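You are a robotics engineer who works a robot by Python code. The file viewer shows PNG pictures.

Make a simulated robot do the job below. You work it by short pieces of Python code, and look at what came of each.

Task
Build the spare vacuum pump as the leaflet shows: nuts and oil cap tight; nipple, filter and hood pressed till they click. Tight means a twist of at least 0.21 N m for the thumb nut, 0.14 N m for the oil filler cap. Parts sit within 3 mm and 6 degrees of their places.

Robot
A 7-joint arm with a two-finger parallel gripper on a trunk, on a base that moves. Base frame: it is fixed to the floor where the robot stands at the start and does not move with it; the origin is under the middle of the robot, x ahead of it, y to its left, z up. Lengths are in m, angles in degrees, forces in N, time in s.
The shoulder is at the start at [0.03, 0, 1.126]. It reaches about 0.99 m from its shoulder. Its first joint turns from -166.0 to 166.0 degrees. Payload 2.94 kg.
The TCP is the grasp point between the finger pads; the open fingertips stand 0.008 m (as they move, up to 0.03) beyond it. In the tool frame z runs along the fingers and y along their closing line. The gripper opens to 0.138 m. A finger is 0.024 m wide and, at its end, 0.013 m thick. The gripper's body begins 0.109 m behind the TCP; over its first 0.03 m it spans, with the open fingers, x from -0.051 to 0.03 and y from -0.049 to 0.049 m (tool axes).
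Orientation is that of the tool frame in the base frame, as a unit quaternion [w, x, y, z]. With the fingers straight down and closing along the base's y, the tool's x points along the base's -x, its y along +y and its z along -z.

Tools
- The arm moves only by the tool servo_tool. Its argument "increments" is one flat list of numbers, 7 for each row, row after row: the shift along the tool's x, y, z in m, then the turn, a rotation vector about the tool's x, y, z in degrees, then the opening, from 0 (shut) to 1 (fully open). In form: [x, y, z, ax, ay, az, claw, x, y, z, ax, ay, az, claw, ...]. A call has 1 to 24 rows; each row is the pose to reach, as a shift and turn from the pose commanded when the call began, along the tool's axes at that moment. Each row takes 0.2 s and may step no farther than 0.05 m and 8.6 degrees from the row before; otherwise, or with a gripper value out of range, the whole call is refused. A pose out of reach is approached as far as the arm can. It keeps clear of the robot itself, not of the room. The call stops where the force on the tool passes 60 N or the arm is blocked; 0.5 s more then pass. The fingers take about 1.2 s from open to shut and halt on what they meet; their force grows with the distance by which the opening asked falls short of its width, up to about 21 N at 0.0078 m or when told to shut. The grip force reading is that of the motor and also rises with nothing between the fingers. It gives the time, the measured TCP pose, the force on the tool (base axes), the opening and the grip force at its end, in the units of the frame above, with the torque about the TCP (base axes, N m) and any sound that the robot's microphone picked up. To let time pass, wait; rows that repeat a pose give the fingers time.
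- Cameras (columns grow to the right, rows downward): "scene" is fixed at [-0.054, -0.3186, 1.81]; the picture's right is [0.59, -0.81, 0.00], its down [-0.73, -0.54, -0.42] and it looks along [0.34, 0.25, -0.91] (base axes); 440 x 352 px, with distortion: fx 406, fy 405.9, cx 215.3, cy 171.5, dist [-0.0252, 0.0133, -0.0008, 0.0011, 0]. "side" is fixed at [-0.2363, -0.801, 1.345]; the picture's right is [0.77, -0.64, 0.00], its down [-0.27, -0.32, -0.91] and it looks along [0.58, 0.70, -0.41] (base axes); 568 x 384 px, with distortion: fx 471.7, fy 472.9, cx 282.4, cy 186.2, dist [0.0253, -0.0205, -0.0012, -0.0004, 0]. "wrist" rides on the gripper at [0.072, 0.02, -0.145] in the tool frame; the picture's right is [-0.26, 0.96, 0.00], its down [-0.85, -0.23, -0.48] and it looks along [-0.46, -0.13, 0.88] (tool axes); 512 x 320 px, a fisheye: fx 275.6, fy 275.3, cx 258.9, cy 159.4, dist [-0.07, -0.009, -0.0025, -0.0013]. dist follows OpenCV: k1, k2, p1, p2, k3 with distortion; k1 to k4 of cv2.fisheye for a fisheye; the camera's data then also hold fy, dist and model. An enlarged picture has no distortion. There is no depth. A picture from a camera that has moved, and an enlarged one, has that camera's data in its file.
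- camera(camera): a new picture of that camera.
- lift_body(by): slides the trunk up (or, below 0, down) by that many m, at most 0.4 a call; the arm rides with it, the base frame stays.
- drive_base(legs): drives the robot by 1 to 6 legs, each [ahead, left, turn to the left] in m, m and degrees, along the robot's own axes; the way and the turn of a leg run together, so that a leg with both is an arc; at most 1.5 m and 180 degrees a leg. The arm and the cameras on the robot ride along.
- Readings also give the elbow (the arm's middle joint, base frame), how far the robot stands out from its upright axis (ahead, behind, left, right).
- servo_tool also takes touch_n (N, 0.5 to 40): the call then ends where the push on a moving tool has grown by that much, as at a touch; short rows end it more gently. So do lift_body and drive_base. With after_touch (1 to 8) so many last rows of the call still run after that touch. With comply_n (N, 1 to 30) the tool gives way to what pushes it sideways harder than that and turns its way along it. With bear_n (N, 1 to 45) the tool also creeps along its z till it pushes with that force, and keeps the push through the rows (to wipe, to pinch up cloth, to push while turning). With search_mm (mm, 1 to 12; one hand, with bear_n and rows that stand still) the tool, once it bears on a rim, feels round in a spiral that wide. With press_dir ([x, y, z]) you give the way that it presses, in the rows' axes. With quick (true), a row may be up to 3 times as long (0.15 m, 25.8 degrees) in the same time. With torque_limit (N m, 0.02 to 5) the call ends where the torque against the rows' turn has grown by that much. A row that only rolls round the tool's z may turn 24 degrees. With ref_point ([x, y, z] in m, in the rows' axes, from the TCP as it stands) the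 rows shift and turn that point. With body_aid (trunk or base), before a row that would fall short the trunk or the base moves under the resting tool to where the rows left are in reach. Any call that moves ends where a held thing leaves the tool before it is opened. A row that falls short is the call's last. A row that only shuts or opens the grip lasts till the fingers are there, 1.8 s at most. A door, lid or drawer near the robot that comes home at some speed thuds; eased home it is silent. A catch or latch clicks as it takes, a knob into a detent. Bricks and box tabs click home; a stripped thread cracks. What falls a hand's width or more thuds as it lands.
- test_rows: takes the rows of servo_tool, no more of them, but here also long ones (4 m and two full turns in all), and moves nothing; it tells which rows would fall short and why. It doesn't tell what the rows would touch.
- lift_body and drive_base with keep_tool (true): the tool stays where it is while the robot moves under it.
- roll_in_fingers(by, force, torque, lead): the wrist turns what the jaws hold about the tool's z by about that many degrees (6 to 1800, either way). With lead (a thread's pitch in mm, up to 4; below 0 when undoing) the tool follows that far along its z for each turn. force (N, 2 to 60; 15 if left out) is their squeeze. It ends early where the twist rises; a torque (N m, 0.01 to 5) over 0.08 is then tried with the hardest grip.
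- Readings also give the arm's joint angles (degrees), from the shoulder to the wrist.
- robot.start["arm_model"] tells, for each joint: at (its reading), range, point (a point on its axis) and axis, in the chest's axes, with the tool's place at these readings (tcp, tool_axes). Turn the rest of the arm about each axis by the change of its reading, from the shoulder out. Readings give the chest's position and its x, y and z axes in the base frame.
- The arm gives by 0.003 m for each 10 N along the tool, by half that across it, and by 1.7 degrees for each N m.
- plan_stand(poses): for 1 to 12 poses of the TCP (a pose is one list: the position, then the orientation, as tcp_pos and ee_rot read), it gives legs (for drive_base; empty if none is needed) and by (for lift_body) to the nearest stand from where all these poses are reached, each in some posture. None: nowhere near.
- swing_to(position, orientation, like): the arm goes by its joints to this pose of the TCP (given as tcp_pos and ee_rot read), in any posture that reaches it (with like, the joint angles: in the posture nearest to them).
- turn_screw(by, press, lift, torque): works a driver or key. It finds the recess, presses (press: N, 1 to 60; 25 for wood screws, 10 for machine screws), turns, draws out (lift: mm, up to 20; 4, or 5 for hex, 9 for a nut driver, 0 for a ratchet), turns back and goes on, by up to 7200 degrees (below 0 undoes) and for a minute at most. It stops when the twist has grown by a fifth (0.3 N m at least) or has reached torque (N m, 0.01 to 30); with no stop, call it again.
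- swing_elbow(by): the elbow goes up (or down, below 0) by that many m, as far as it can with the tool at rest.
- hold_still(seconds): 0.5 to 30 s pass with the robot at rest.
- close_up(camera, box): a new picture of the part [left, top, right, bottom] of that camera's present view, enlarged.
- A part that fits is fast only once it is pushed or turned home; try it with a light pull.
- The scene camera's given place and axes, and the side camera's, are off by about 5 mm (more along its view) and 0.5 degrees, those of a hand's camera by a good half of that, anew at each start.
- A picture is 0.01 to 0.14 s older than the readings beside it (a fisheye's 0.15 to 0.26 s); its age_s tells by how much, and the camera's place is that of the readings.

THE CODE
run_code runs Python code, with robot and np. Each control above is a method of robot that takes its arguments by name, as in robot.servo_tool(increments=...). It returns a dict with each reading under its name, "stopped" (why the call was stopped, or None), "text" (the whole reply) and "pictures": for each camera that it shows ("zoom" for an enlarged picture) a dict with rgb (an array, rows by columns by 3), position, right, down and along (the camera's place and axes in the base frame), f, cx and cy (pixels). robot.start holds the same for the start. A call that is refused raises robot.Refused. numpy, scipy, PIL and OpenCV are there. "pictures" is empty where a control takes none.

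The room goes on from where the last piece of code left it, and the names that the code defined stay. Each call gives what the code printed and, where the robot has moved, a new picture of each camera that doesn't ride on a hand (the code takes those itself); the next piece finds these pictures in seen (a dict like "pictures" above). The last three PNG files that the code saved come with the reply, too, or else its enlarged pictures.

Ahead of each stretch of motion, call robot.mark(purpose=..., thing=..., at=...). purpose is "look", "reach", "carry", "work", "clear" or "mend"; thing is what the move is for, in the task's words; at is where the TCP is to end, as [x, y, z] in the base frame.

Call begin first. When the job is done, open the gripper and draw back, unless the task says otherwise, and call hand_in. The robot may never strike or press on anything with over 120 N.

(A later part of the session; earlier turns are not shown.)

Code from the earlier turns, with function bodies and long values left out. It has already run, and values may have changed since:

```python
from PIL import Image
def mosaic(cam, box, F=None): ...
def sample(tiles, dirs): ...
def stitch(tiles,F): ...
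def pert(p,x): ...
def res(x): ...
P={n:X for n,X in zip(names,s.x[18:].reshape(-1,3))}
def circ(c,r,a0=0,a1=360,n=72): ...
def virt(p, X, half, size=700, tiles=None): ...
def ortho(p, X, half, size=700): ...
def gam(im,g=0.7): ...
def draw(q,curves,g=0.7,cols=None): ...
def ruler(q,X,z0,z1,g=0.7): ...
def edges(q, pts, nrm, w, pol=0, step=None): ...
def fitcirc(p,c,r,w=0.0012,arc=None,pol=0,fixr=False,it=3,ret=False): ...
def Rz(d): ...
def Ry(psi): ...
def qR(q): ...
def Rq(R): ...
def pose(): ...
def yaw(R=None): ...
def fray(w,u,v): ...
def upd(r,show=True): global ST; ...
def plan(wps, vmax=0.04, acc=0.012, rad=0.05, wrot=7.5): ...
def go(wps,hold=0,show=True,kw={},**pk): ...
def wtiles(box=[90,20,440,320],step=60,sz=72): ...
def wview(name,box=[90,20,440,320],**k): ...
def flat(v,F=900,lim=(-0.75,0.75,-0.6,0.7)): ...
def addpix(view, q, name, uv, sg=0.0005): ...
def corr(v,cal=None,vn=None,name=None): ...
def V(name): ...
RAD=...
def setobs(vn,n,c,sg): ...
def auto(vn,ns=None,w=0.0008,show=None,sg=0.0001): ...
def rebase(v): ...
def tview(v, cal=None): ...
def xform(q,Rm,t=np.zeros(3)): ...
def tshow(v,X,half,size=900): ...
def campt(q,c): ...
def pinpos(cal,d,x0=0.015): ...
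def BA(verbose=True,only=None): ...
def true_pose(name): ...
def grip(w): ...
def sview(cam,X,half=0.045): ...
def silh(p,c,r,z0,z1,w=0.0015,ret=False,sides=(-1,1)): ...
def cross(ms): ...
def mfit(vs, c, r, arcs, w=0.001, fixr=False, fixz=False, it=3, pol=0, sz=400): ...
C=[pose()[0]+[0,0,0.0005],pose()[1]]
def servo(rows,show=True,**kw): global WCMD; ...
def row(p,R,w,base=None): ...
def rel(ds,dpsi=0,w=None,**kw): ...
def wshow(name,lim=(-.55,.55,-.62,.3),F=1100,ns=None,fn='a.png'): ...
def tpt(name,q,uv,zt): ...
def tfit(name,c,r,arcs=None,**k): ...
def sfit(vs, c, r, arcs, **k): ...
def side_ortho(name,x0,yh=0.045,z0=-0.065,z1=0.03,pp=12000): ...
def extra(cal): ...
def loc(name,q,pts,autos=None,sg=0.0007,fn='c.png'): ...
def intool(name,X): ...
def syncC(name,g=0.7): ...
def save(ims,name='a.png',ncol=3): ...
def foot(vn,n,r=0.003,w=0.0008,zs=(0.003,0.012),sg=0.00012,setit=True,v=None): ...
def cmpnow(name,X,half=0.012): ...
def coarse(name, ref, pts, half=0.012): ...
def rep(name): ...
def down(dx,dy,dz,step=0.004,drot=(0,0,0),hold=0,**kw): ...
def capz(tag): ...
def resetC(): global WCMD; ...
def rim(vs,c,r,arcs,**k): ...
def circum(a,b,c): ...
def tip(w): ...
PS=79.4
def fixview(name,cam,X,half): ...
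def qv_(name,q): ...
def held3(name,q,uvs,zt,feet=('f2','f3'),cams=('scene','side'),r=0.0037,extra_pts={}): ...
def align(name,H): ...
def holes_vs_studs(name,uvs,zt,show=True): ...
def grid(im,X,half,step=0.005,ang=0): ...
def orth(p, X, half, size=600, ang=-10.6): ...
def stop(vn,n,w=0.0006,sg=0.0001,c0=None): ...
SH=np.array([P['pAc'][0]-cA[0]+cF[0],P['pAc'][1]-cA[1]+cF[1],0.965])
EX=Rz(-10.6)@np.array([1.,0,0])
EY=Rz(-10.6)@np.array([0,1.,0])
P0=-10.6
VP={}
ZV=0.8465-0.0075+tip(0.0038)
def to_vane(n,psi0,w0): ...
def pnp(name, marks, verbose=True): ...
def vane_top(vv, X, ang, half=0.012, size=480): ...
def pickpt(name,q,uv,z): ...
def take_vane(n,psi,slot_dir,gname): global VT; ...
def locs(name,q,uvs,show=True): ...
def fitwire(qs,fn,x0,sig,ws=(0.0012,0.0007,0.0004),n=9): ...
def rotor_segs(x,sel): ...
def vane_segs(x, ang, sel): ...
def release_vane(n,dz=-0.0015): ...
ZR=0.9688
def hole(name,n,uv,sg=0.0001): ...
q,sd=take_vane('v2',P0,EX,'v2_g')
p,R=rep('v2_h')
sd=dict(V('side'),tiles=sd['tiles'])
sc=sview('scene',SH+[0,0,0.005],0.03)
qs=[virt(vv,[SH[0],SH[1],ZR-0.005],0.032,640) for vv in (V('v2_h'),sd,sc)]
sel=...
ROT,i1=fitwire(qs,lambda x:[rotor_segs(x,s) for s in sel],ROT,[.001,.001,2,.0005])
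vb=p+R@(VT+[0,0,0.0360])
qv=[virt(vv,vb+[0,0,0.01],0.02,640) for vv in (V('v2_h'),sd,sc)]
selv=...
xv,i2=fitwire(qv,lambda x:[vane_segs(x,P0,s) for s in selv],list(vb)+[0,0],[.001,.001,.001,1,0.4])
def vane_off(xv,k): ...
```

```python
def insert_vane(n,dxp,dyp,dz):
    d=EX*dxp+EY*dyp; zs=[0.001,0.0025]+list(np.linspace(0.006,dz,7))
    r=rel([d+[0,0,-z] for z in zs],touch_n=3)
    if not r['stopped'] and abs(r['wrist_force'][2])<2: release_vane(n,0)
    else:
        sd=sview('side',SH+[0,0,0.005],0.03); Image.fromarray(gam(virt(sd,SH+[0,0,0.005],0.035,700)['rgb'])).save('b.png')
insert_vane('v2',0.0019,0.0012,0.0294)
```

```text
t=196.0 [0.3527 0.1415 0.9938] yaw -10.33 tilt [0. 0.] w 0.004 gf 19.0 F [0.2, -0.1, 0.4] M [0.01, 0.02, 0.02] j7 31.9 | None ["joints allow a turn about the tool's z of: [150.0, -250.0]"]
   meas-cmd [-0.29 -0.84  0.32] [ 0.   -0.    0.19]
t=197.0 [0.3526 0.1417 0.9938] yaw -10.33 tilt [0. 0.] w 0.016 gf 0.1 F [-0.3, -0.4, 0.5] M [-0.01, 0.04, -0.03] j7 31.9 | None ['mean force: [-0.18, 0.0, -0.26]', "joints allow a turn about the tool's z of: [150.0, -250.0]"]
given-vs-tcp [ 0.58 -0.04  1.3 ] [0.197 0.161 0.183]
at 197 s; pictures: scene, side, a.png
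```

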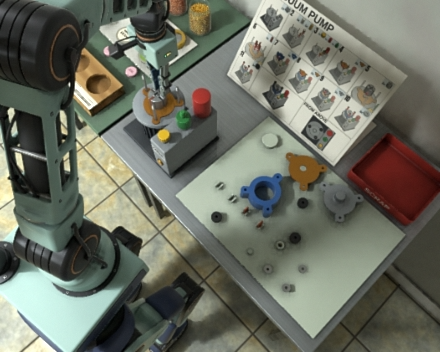

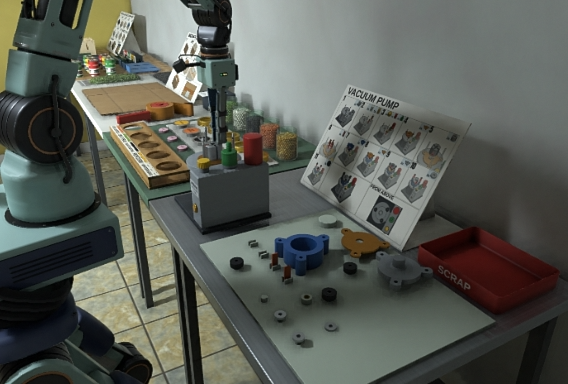

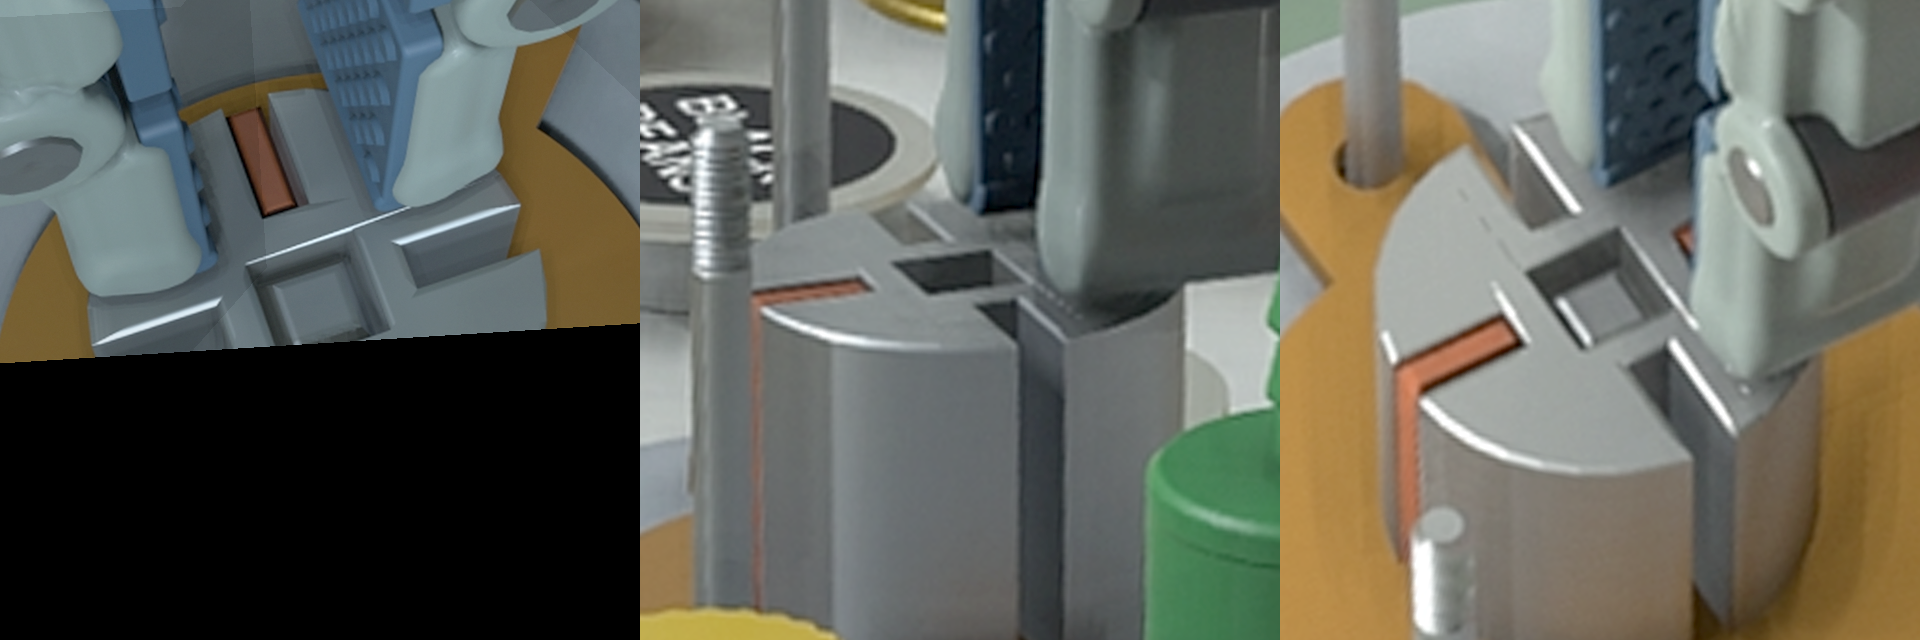

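```python
def to_vane(n,psi0,w0):
    b=VP[n]-EY*0.0012; p=C[0]
    robot.mark(purpose='reach',thing='vane',at=[b[0],b[1],ZV])
    go([([p[0],p[1],1.06],psi0,w0),([b[0]+0.02,b[1]+0.10,1.055],None,None),([b[0],b[1],0.93],P0,0.016),([b[0],b[1],ZV+0.0007],P0,0.016)],rad=0.035,hold=2)
    v=wview(n+'_g',[130,60,400,260]); rebase(v); return wshow(n+'_g',(-.5,.55,-.4,.45),ns=['rg1','rg2','rg3','nut1','nut3','peg','v3','v4'])
q=to_vane('v3',P0,0.016)
```

```text
t=200.9 [ 0.2607 -0.188   0.8612] yaw -10.33 tilt [0. 0.] w 0.016 gf 0.0 F [0.8, 0.3, 0.1] M [0.01, 0.02, -0.05] j7 -26.2 | None ['mean force: [0.21, -0.41, 0.05]', "joints allow a turn about the tool's z of: [250.0, -210.0]"]
   meas-cmd [ 0.37 -1.37  0.05] [-0.   -0.    0.27]
given-vs-tcp [ 0.08  0.86 -0.1 ] [0.115 0.133 0.218]
at 201 s; pictures: scene, side, a.png
```

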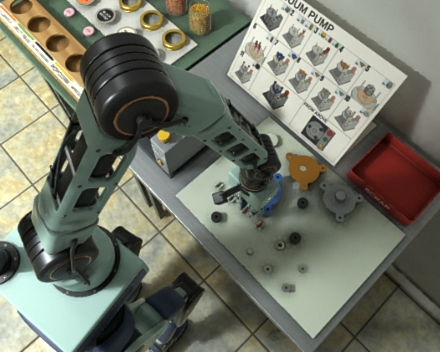

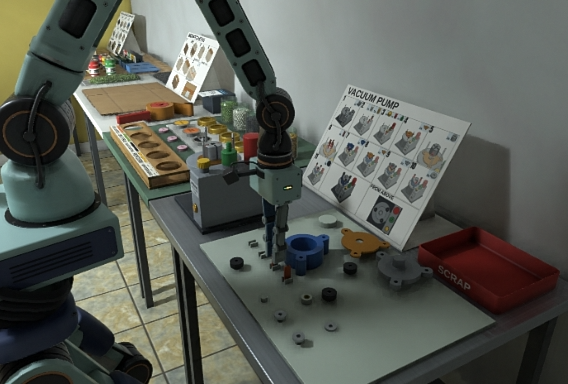

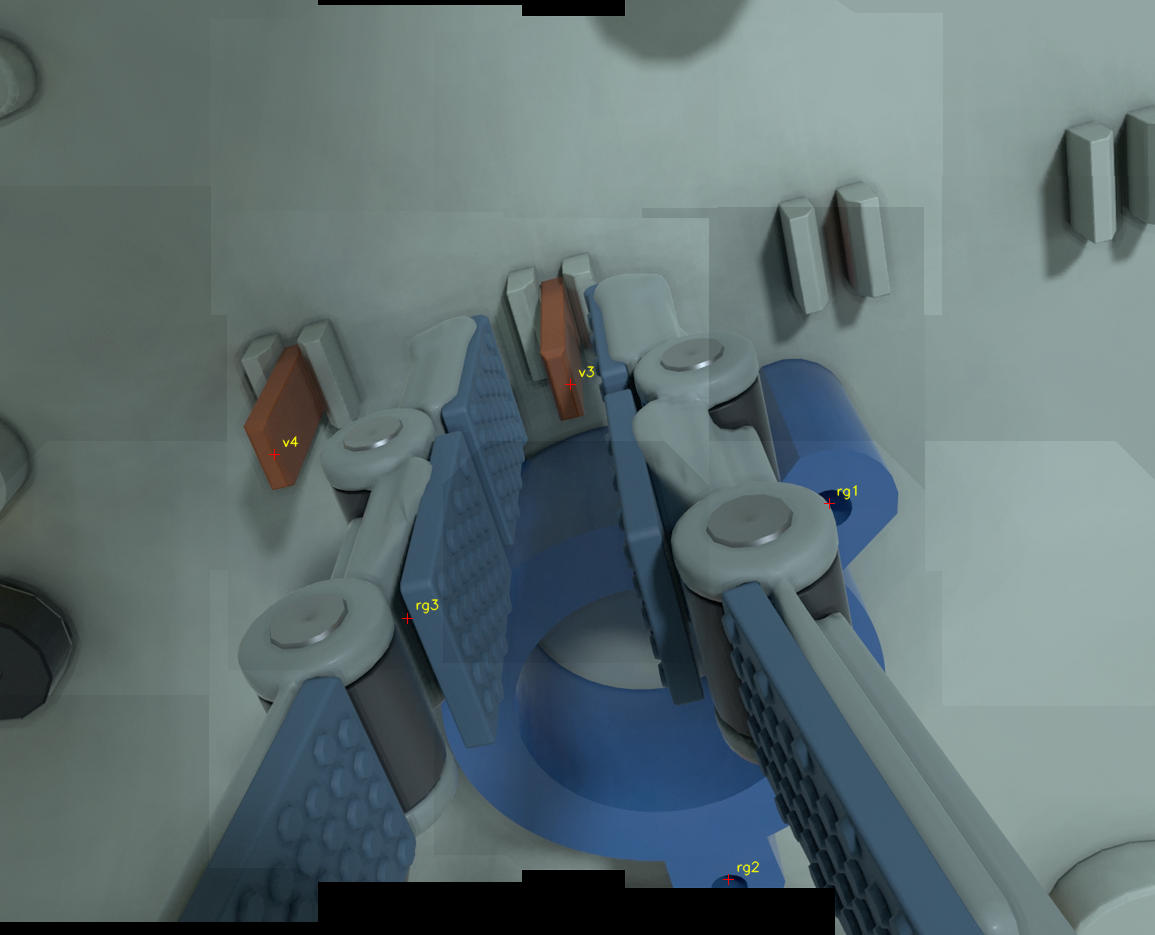

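```python
pnp('v3_g',[(VP['v3'],pickpt('v3_g',q,(561,387),0.8465),0.0002),(VP['v4'],pickpt('v3_g',q,(270,458),0.8465),0.0002),(P['rg1'],pickpt('v3_g',q,(832,508),P['rg1'][2]),0.0005)])
rep('v3_g'); print(1000*intool('v3_g',VP['v3']))
SH[:2]=ROT[:2]
q,sd=take_vane('v3',PS,-EY,'v3_g')
```

```text
pnp v3_g [-0.75  0.7  -0.2 ] [-0.01  0.01 -0.01] res [[0.36, -0.18], [-0.15, 0.07], [-0.94, 0.14]]
true [ 0.2599 -0.1873  0.861 ] yaw -10.34 tilt [-0.01 -0.01] true-C [-0.51 -0.19 -0.16] [-0.01  0.01  0.18]
[-0.2674  1.9261 14.5043]
t=201.5 [ 0.2609 -0.185   0.8613] yaw -10.33 tilt [0. 0.] w 0.0078 gf 0.0 F [0.5, 0.5, 0.1] M [0.01, -0.01, 0.0] j7 -25.9 | None ["joints allow a turn about the tool's z of: [250.0, -210.0]"]
t=202.1 [ 0.2609 -0.185   0.8613] yaw -10.33 tilt [0. 0.] w 0.0043 gf 19.1 F [0.6, 0.6, 0.2] M [0.01, -0.02, 0.02] j7 -25.8 | None ['mean force: [-0.16, -0.28, -0.18]', "joints allow a turn about the tool's z of: [250.0, -210.0]"]
t=206.2 [0.3324 0.129  1.025 ] yaw 79.13 tilt [0.09 0.07] w 0.0043 gf 18.6 F [0.3, 0.1, 0.8] M [-0.01, 0.0, 0.02] j7 -57.1 | None ['mean force: [-0.33, 0.17, -0.6]', "joints allow a turn about the tool's z of: [240.0, -170.0]"]
   meas-cmd [0.05 0.01 1.  ] [ 0.07 -0.09 -0.27]
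given-vs-tcp [ 0.51  0.45 -0.26] [-0.042  0.101  0.15 ]
at 206 s; pictures: scene, side, a.png, b.png
```

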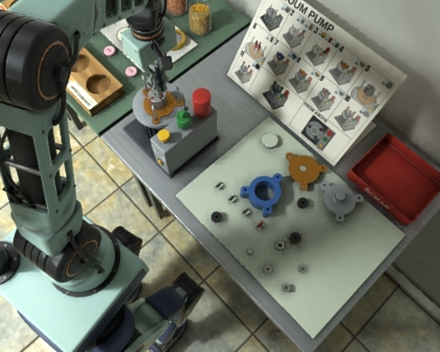

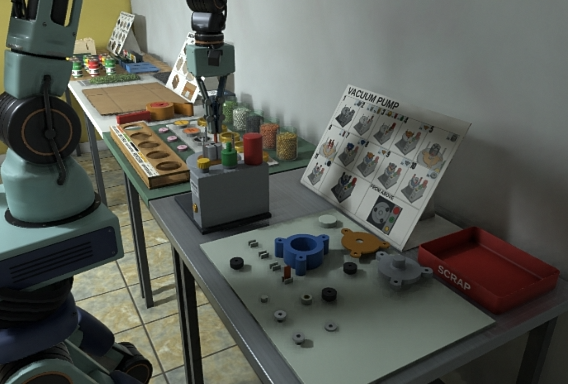

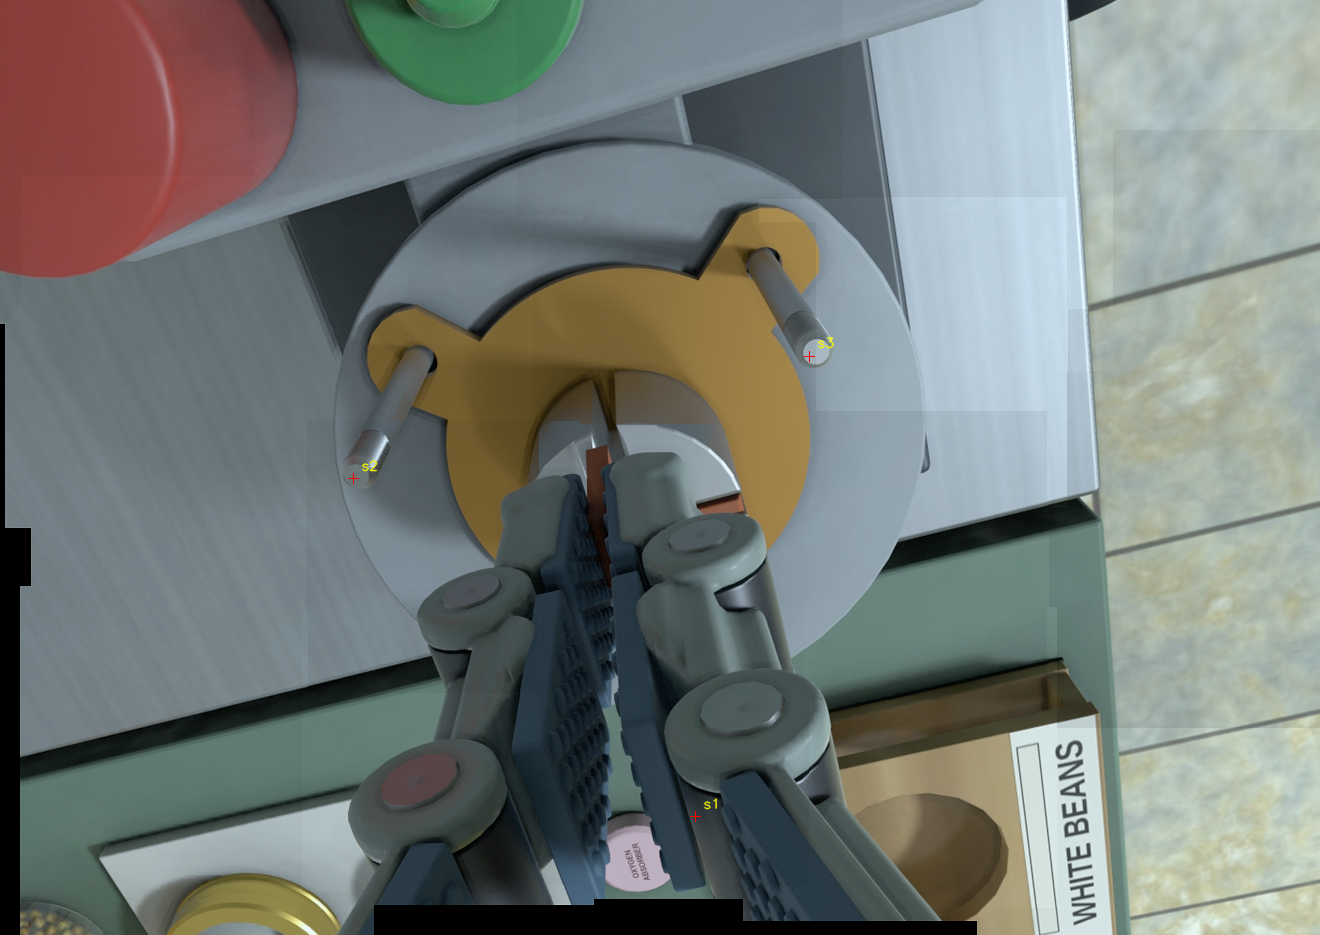

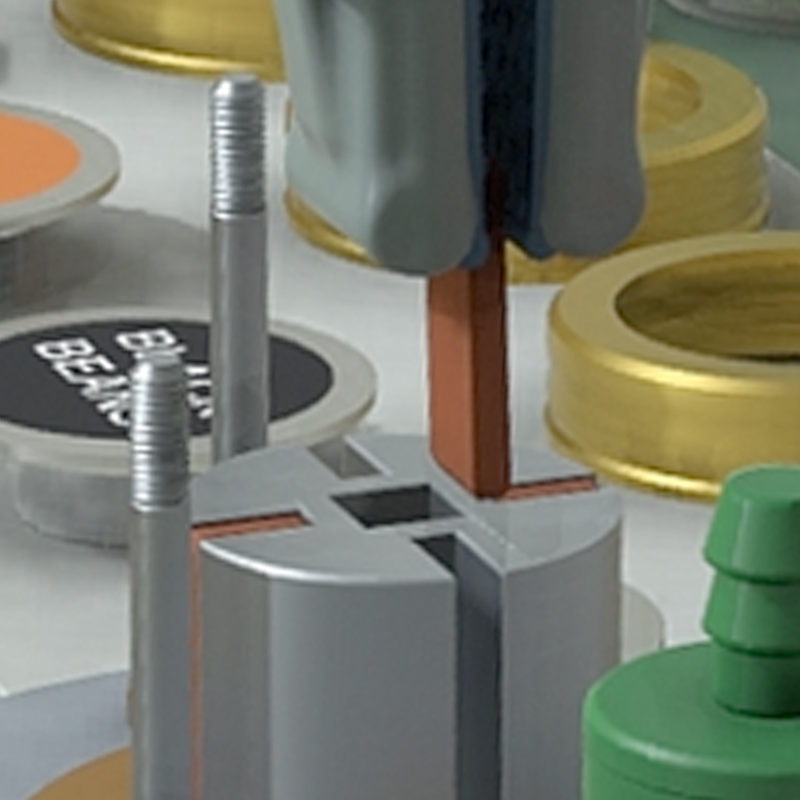

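```python
def fit_vane_PS(name,sd,rsel):
    global ROT
    p,R=rep(name)
    sd=dict(V('side'),tiles=sd['tiles']); sc=sview('scene',SH+[0,0,0.005],0.03)
    qs=[virt(vv,[SH[0],SH[1],ZR-0.005],0.032,640) for vv in (V(name),sd,sc)]
    ROT,i1=fitwire(qs,lambda x:[rotor_segs(x,s) for s in rsel],ROT,[.0005,.0005,1,.0003]); print('rotor',ROT)
    vb=p+R@(VT+[0,0,0.0357]); print(vb)
    qv=[virt(vv,vb+[0,0,0.01],0.02,640) for vv in (V(name),sd,sc)]
    selv=[[((-6.1,-2,2),(-6.1,-2,20)),((-6.1,2,2),(-6.1,2,6)),((-6.1,-1.5,1.4),(-6.1,1.5,1.4))],[((6.1,2,3),(6.1,2,20)),((-6.1,2,3),(-6.1,2,22)),((-6.1,-2,3),(-6.1,-2,22)),((-4,1.3,0),(4,1.3,0)),((-5.4,-1,0),(-5.4,1,0))],[((6.1,2,2),(6.1,2,8)),((-6.1,-2,2),(-6.1,-2,10)),((-6.1,2,2),(-6.1,2,10))]]
    xv,i2=fitwire(qv,lambda x:[vane_segs(x,PS,s) for s in selv],list(vb)+[0,0],[.001,.001,.001,1,1.5]); print('vane',xv)
    save(i1+i2,'a.png',3); return xv
ims=locs('v3_h',q,{'s2':(358,476),'s3':(816,352)})
xv=fit_vane_PS('v3_h',sd,[[(3,'Lv'),(3,'Rv')],[(3,'L'),(3,'R'),(3,'Lv'),(3,'Rv'),(1,'H'),(2,'H'),(3,'H')],[(3,'Lv'),(3,'Rv')]]); d=vane_off(xv,3)
```

```text
pnp v3_h [ 1.07  0.48 -1.08] [ 0.01  0.01 -0.03] res [[0.02, -0.03], [-0.03, 0.03]]
true [0.3335 0.1295 1.0239] yaw 79.09 tilt [0.08 0.09] true-C [ 1.1   0.49 -0.43] [ 0.06 -0.05 -0.22]
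rotor [0.3351 0.1453 0.2212 0.9688]
[0.3334 0.1299 0.9737]
vane [ 0.3343  0.1305  0.9731 -2.1831  1.3583]
offset x',y' mm [-1.89 -1.64] height 4.3
at 206 s; pictures: a.png
```

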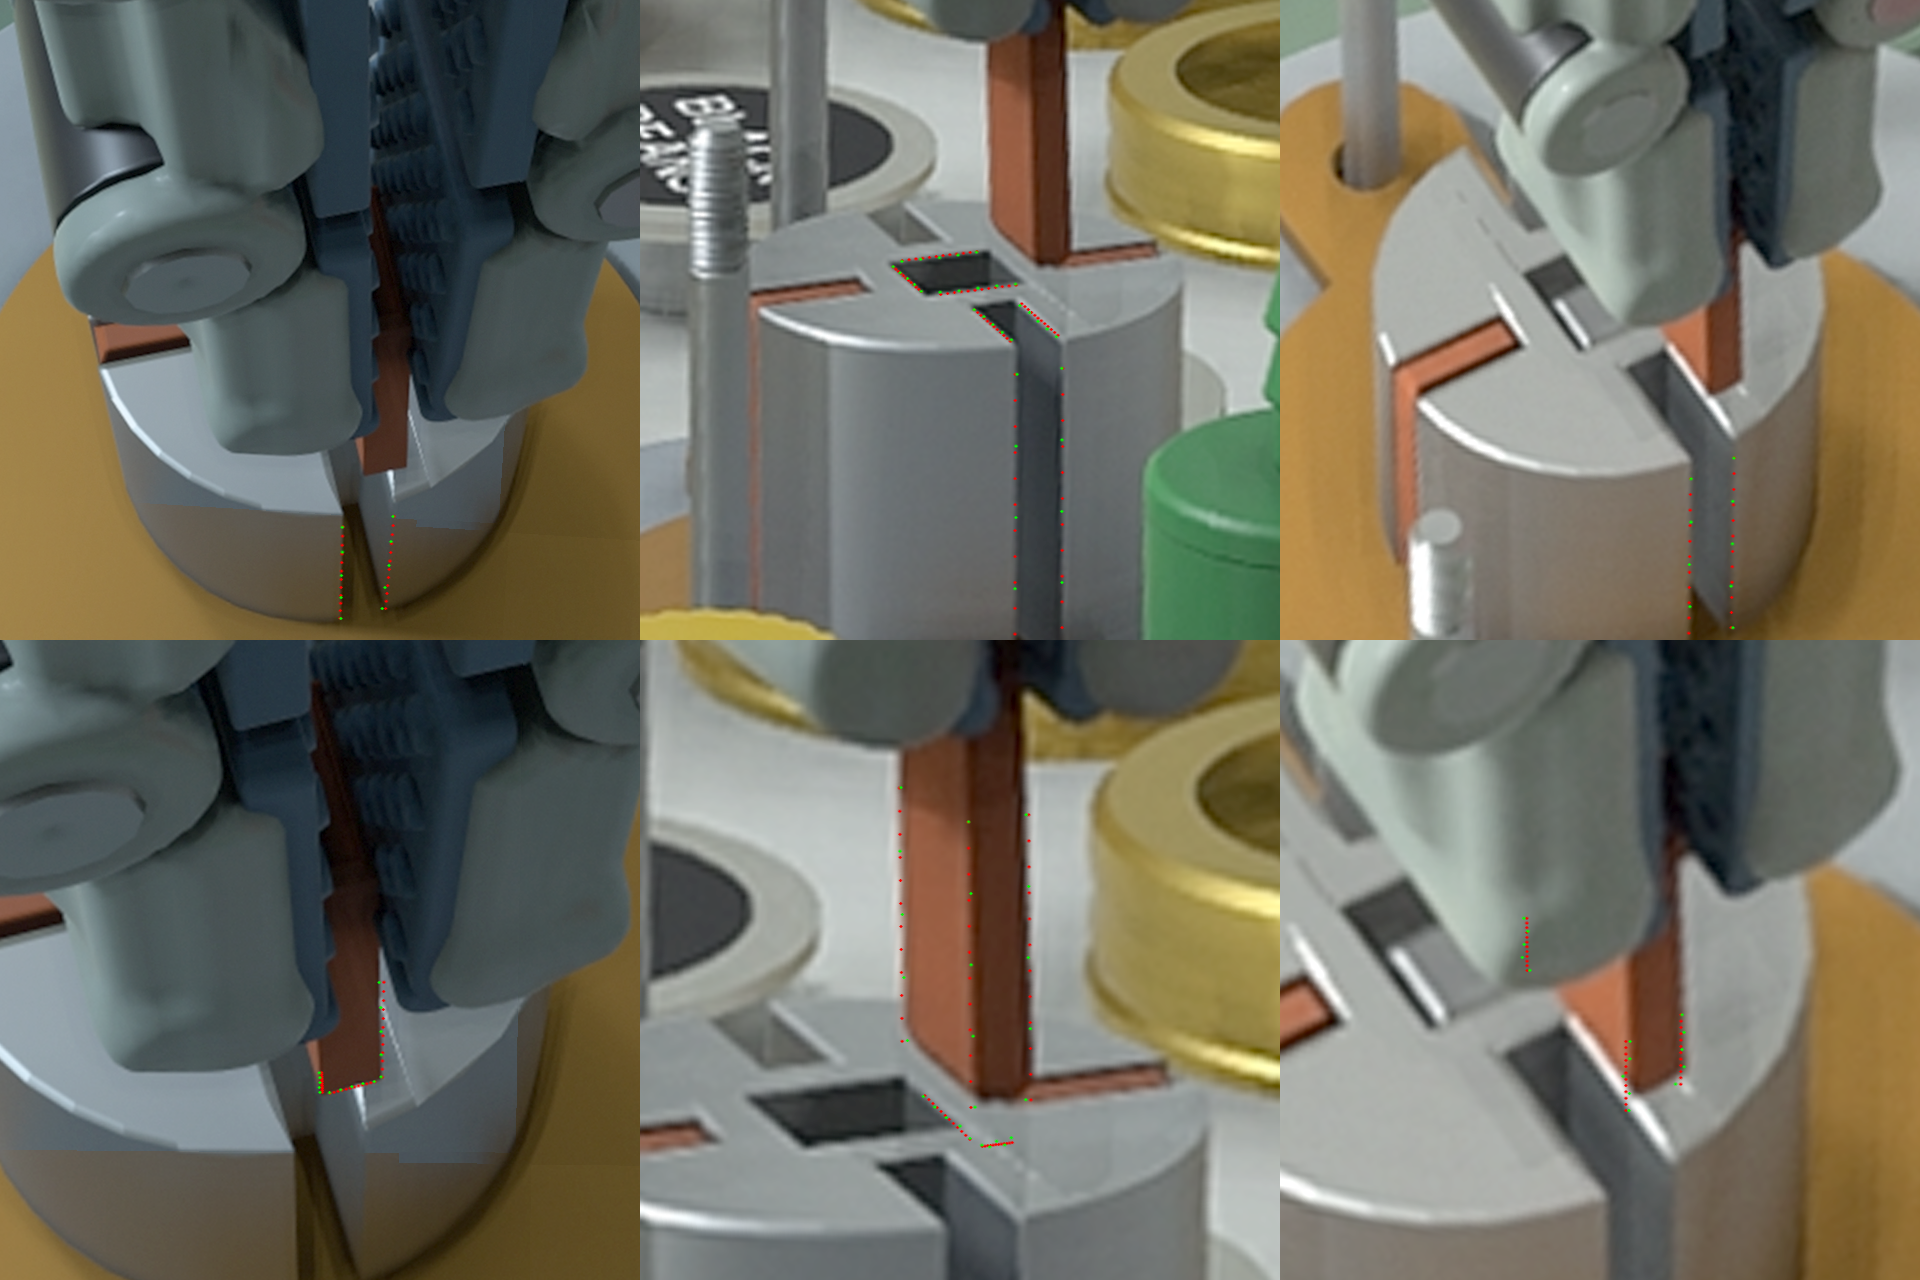

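```python
def vfit_PS(name,sd,vb):
    sd=dict(V('side'),tiles=sd['tiles']); sc=sview('scene',SH+[0,0,0.005],0.03)
    qv=[virt(vv,np.array(vb)+[0,0,0.01],0.02,640) for vv in (V(name),sd,sc)]
    selv=[[((-6.1,-2,2),(-6.1,-2,20)),((-6.1,2,2),(-6.1,2,6)),((-6.1,-1.5,1.4),(-6.1,1.5,1.4))],[((6.1,2,3),(6.1,2,17)),((-6.1,2,3),(-6.1,2,22)),((-6.1,-2,3),(-6.1,-2,22)),((-4,1.3,0),(4,1.3,0)),((-5.4,-1,0),(-5.4,1,0))],[((-6.1,-2,2),(-6.1,-2,10)),((-6.1,2,2),(-6.1,2,10)),((-6.1,-1.5,1.4),(-6.1,1.5,1.4))]]
    xv,i2=fitwire(qv,lambda x:[vane_segs(x,PS,s) for s in selv],list(vb)+[0,0],[.001,.001,.001,1,1.5]); print('vane',xv)
    save(i2,'a.png',3); return xv
xv=vfit_PS('v3_h',sd,[0.3338,0.1296,0.976]); d=vane_off(xv,3)
```

```text
vane [ 0.3337  0.1294  0.9764 -0.438   1.3717]
offset x',y' mm [-1.5  -0.41] height 7.6
at 206 s; pictures: a.png
```

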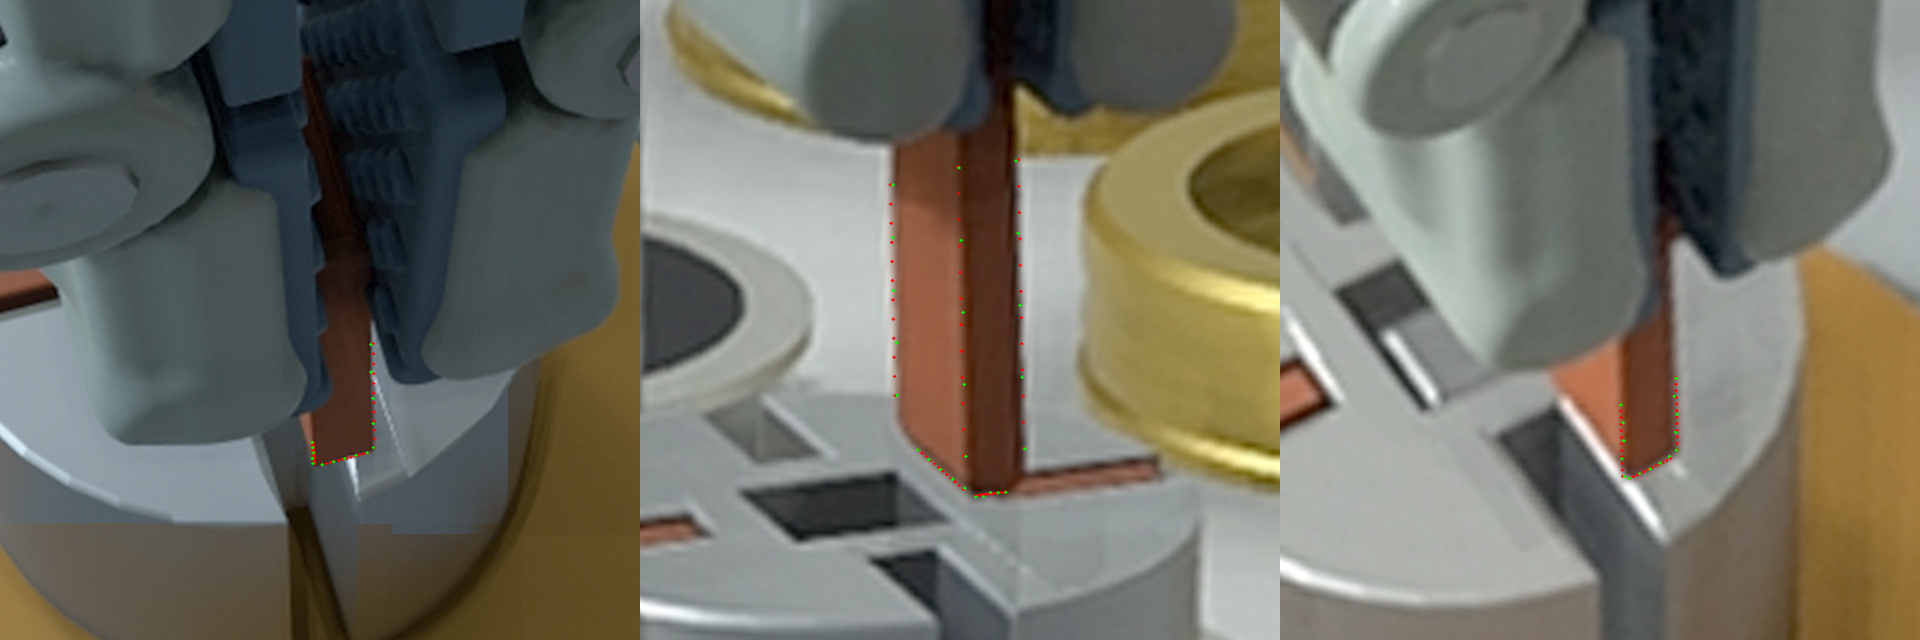

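```python
def release_vane(n,dz=-0.0015):
    robot.mark(purpose='clear',thing='vane',at=list(C[0]+[0,0,0.06]))
    if dz: rel([[0,0,dz]])
    rel([[0,0,0]]*3,w=0.016)
    v=wview(n+'_r',[200,80,320,210]); rebase(v)
    sd=sview('side',SH+[0,0,0.005],0.03); sc=sview('scene',SH+[0,0,0.005],0.03)
    save([gam(virt(vv,[SH[0],SH[1],ZR-0.005],0.032,640)['rgb']) for vv in (V(n+'_r'),sd,sc)],'a.png')
insert_vane('v3',-0.0013,-0.0004,0.0308)
```

```text
t=208.4 [0.3319 0.1279 0.9935] yaw 79.13 tilt [0.09 0.07] w 0.0043 gf 19.2 F [0.2, -0.8, 0.3] M [0.03, 0.02, 0.05] j7 -56.1 | None ["joints allow a turn about the tool's z of: [290.0, -160.0]"]
   meas-cmd [ 0.89 -0.94 -0.05] [ 0.05 -0.06 -0.19]
t=209.4 [0.3319 0.1279 0.9935] yaw 79.13 tilt [0.09 0.07] w 0.0158 gf 0.0 F [0.3, -0.1, 0.4] M [-0.01, -0.03, -0.01] j7 -56.1 | None ['mean force: [0.19, -0.12, 0.08]', "joints allow a turn about the tool's z of: [290.0, -160.0]"]
given-vs-tcp [-0.89  1.55 -0.26] [-0.148  0.052  0.221]
at 209 s; pictures: scene, side, a.png
```

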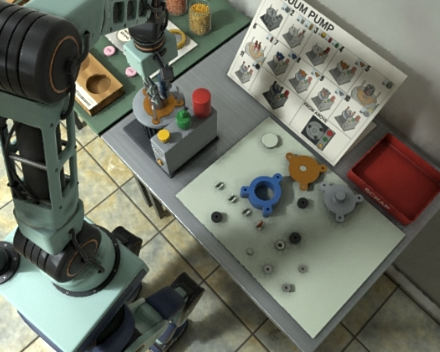

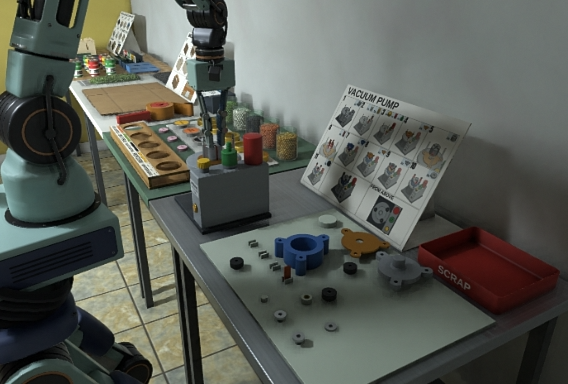

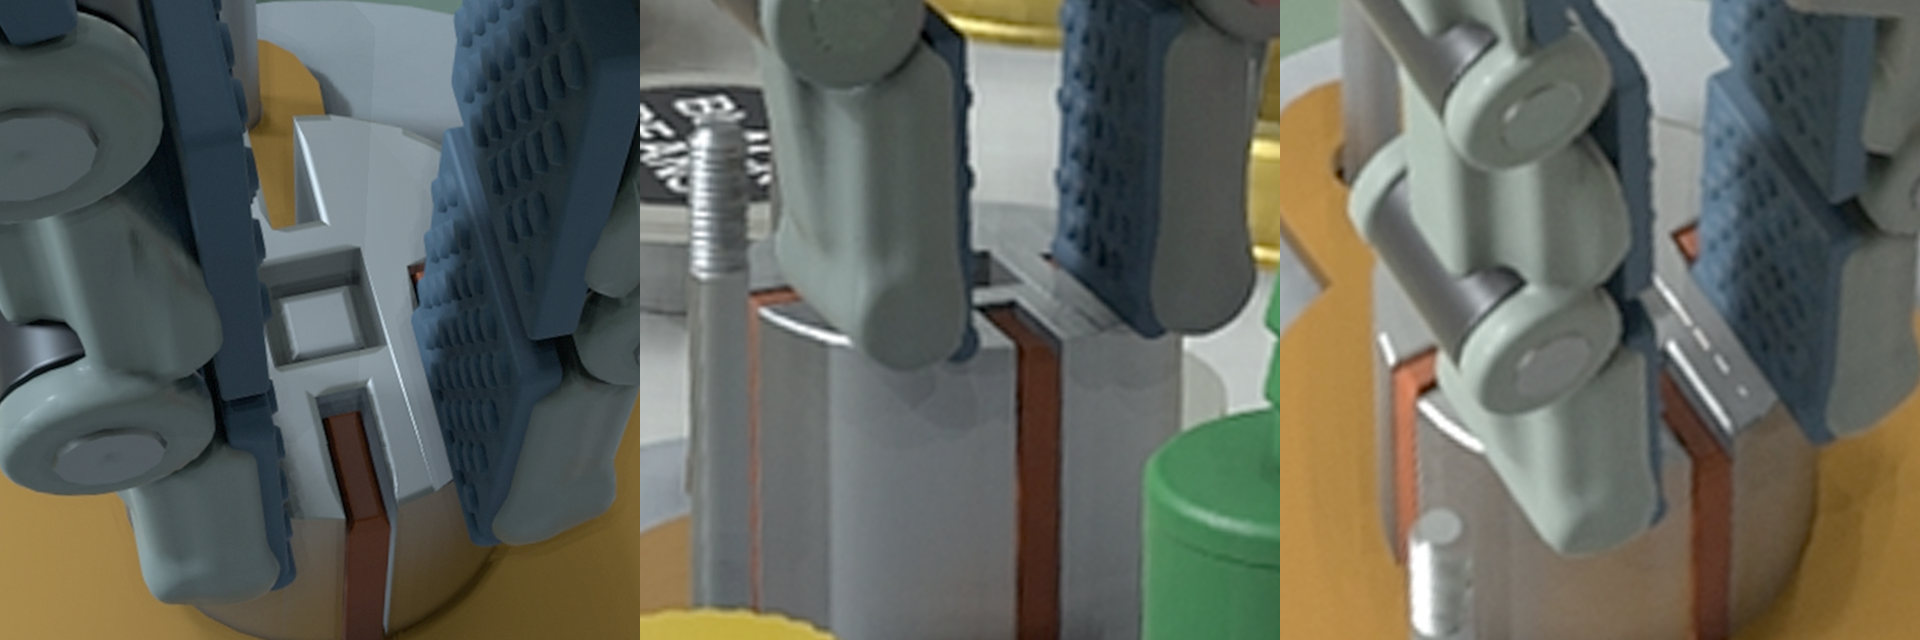

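```python
def to_vane(n,psi0,w0):
    b=VP[n]; p=C[0]
    robot.mark(purpose='reach',thing='vane',at=[b[0],b[1],ZV])
    go([([p[0],p[1],1.06],psi0,w0),([b[0]+0.03,b[1]+0.14,1.055],None,None),([b[0],b[1],0.93],P0,0.016),([b[0],b[1],ZV+0.0007],P0,0.016)],rad=0.035,hold=2)
    v=wview(n+'_g',[130,40,400,260]); rebase(v); return wshow(n+'_g',(-.5,.55,-.5,.45),ns=['rg1','rg2','rg3','nut1','nut3','peg','v4','w1'])
q=to_vane('v4',PS,0.016)
```

```text
t=213.7 [ 0.2511 -0.2357  0.8603] yaw -10.67 tilt [-0.23  0.02] w 0.0158 gf 0.0 F [0.2, 0.1, 0.0] M [-0.02, -0.06, 0.0] j7 -33.3 | None ['mean force: [0.32, 0.25, -0.07]', "joints allow a turn about the tool's z of: [250.0, -200.0]"]
   meas-cmd [-0.38 -0.73 -0.85] [ 0.02  0.23 -0.07]
given-vs-tcp [1.21 0.81 1.12] [-0.111 -0.078  0.201]
at 214 s; pictures: scene, side, a.png
```

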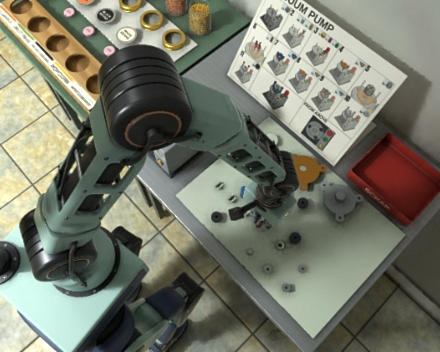

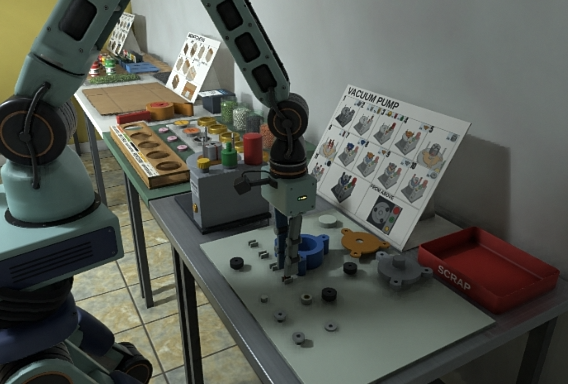

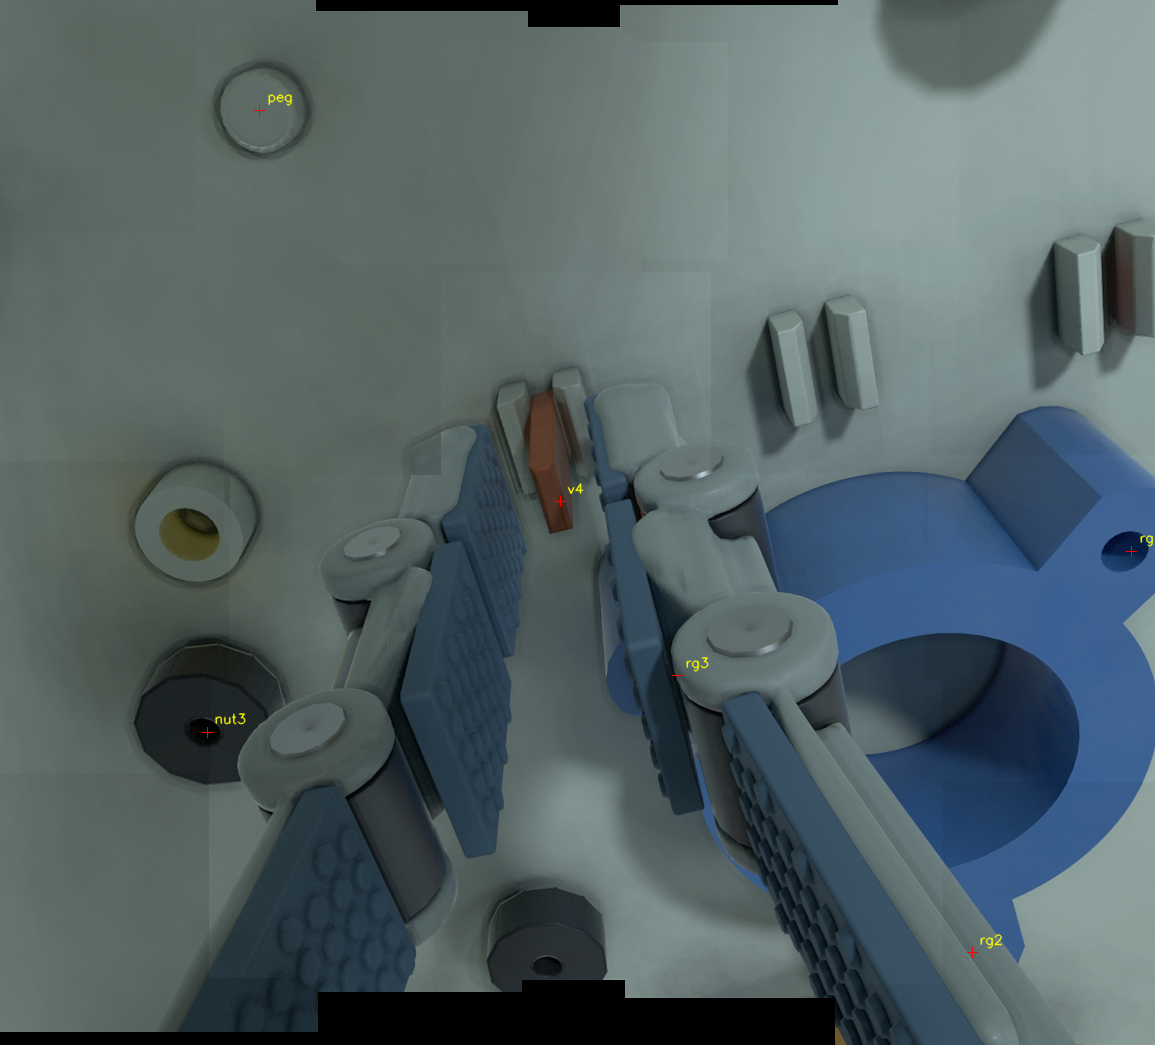

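```python
pnp('v4_g',[hole('v4_g','nut3',(204,731)),hole('v4_g','rg1',(1124,551)),hole('v4_g','nut2',(547,965),0.0002),(VP['v4'],pickpt('v4_g',q,(551,500),0.8465),0.00025)])
rep('v4_g'); print(1000*intool('v4_g',VP['v4']))
q,sd=take_vane('v4',PS,EY,'v4_g')
```

```text
nut3 6.63 0.03
rg1 7.43 0.01
nut2 6.57 0.03
pnp v4_g [0.06 0.85 0.5 ] [-0.02 -0.01  0.04] res [[-0.04, -0.0], [-0.0, -0.0], [0.16, 0.02], [0.09, 0.01]]
true [ 0.2512 -0.2348  0.8608] yaw -10.63 tilt [-0.22  0.01] true-C [-0.19  0.38 -0.05] [-0.    0.15 -0.01]
[-0.3946 -0.0496 14.2982]
t=214.5 [ 0.251  -0.2357  0.8604] yaw -10.67 tilt [-0.23  0.02] w 0.004 gf 18.6 F [0.6, 0.3, 0.7] M [0.0, 0.02, 0.0] j7 -33.3 | None ['mean force: [-0.02, -0.06, 0.31]', "joints allow a turn about the tool's z of: [250.0, -200.0]"]
t=219.0 [0.3389 0.1612 1.0269] yaw 79.38 tilt [0. 0.] w 0.004 gf 18.6 F [0.3, -0.1, -0.6] M [-0.02, -0.01, -0.02] j7 -52.2 | None ['mean force: [0.2, -0.37, -0.22]', "joints allow a turn about the tool's z of: [240.0, -170.0]"]
   meas-cmd [0.58 0.29 3.1 ] [-0.   -0.   -0.02]
given-vs-tcp [-0.71  0.71 -1.3 ] [-0.085 -0.013  0.004]
at 219 s; pictures: scene, side, a.png, b.png
```

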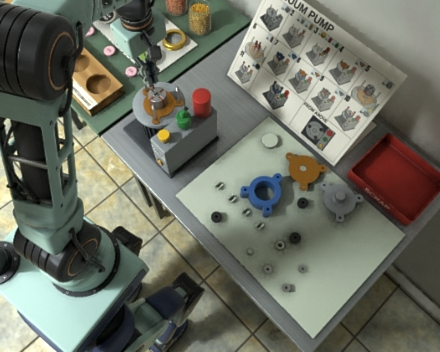

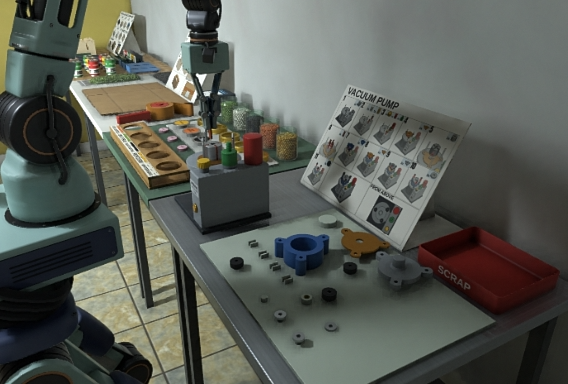

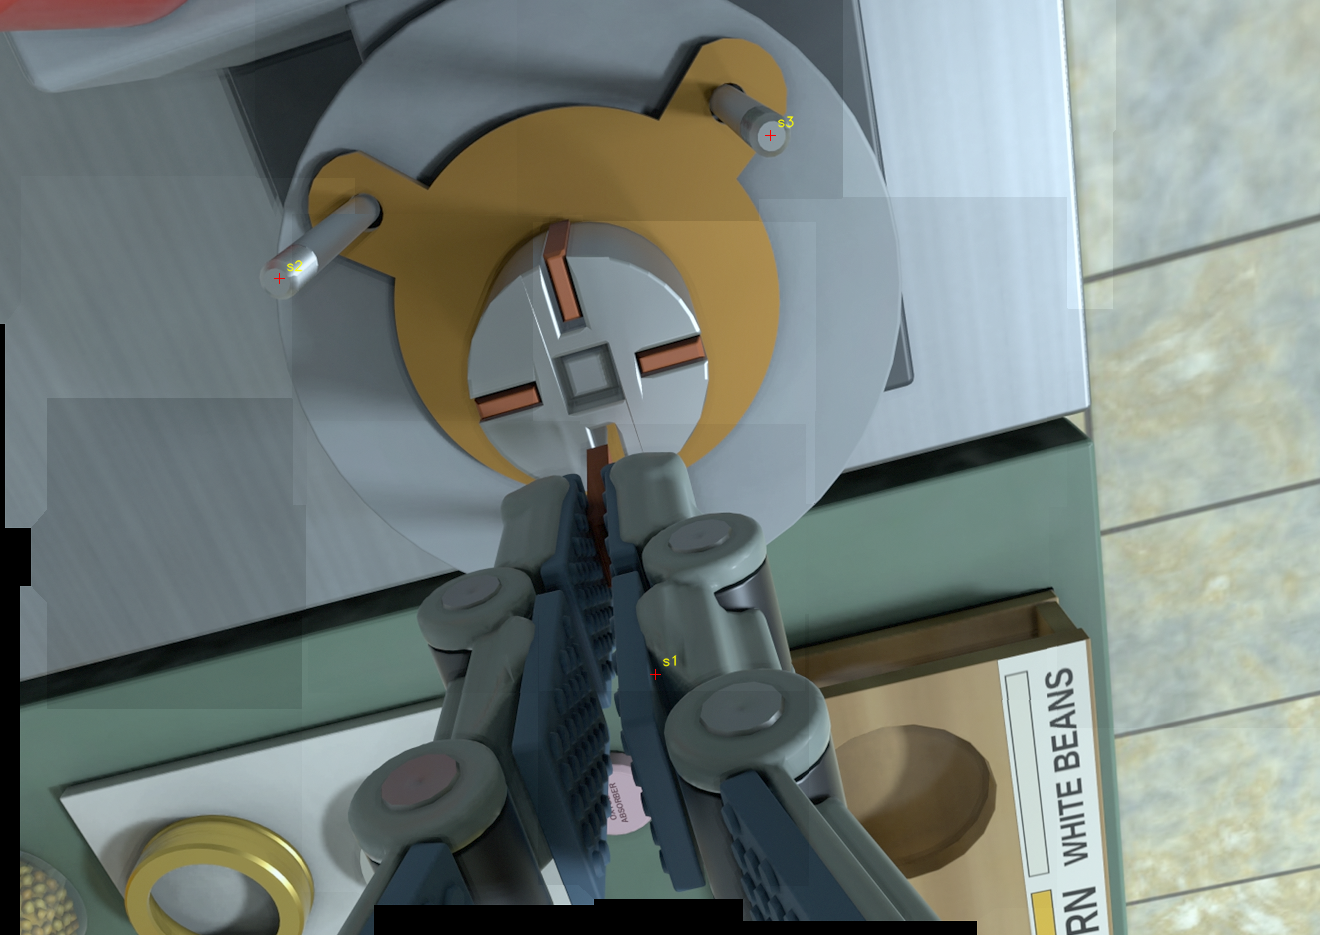

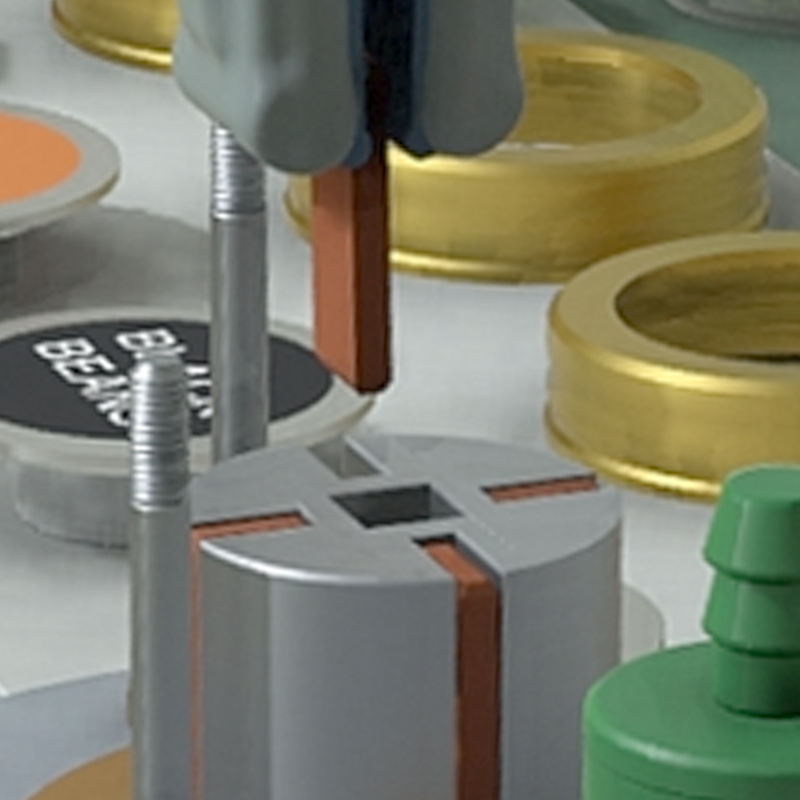

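```python
ims=locs('v4_h',q,{'s2':(278,282),'s3':(771,137)}); p,R=rep('v4_h')
sd=dict(V('side'),tiles=sd['tiles'])
qs=[virt(vv,[SH[0],SH[1],ZR-0.005],0.032,640) for vv in (V('v4_h'),sd)]
rs=[[(0,'H'),(1,'H'),(2,'H'),(3,'H'),(1,'E')],[(1,'L'),(1,'H'),(2,'H'),(3,'H'),(0,'H')]]
ROT,i1=fitwire(qs,lambda x:[rotor_segs(x,s) for s in rs],ROT,[.0005,.0005,0.5,.0003]); print('rotor',ROT); save(i1,'c.png')
qb=virt(sd,SH*[1,1,0]+[0,0,0.98],0.04,800); 
vb=p+R@[-0.0004,0,0.0478]; print(vb)
xv=vfit_PS('v4_h',sd,vb); d=vane_off(xv,1)
```

```text
pnp v4_h [ 0.04 -0.12 -1.47] [ 0.02  0.01 -0.09] res [[0.02, -0.05], [-0.02, 0.04]]
true [0.3389 0.1611 1.0254] yaw 79.29 tilt [-0.01  0.02] true-C [0.41 0.06 0.54] [ 0.02  0.01 -0.1 ]
rotor [0.335  0.1457 0.0076 0.9687]
[0.339  0.1615 0.9776]
vane [ 0.339   0.1609  0.9773 -0.0537  0.9709]
offset x',y' mm [-1.1   0.55] height 8.6
at 219 s; pictures: c.png, a.png
```

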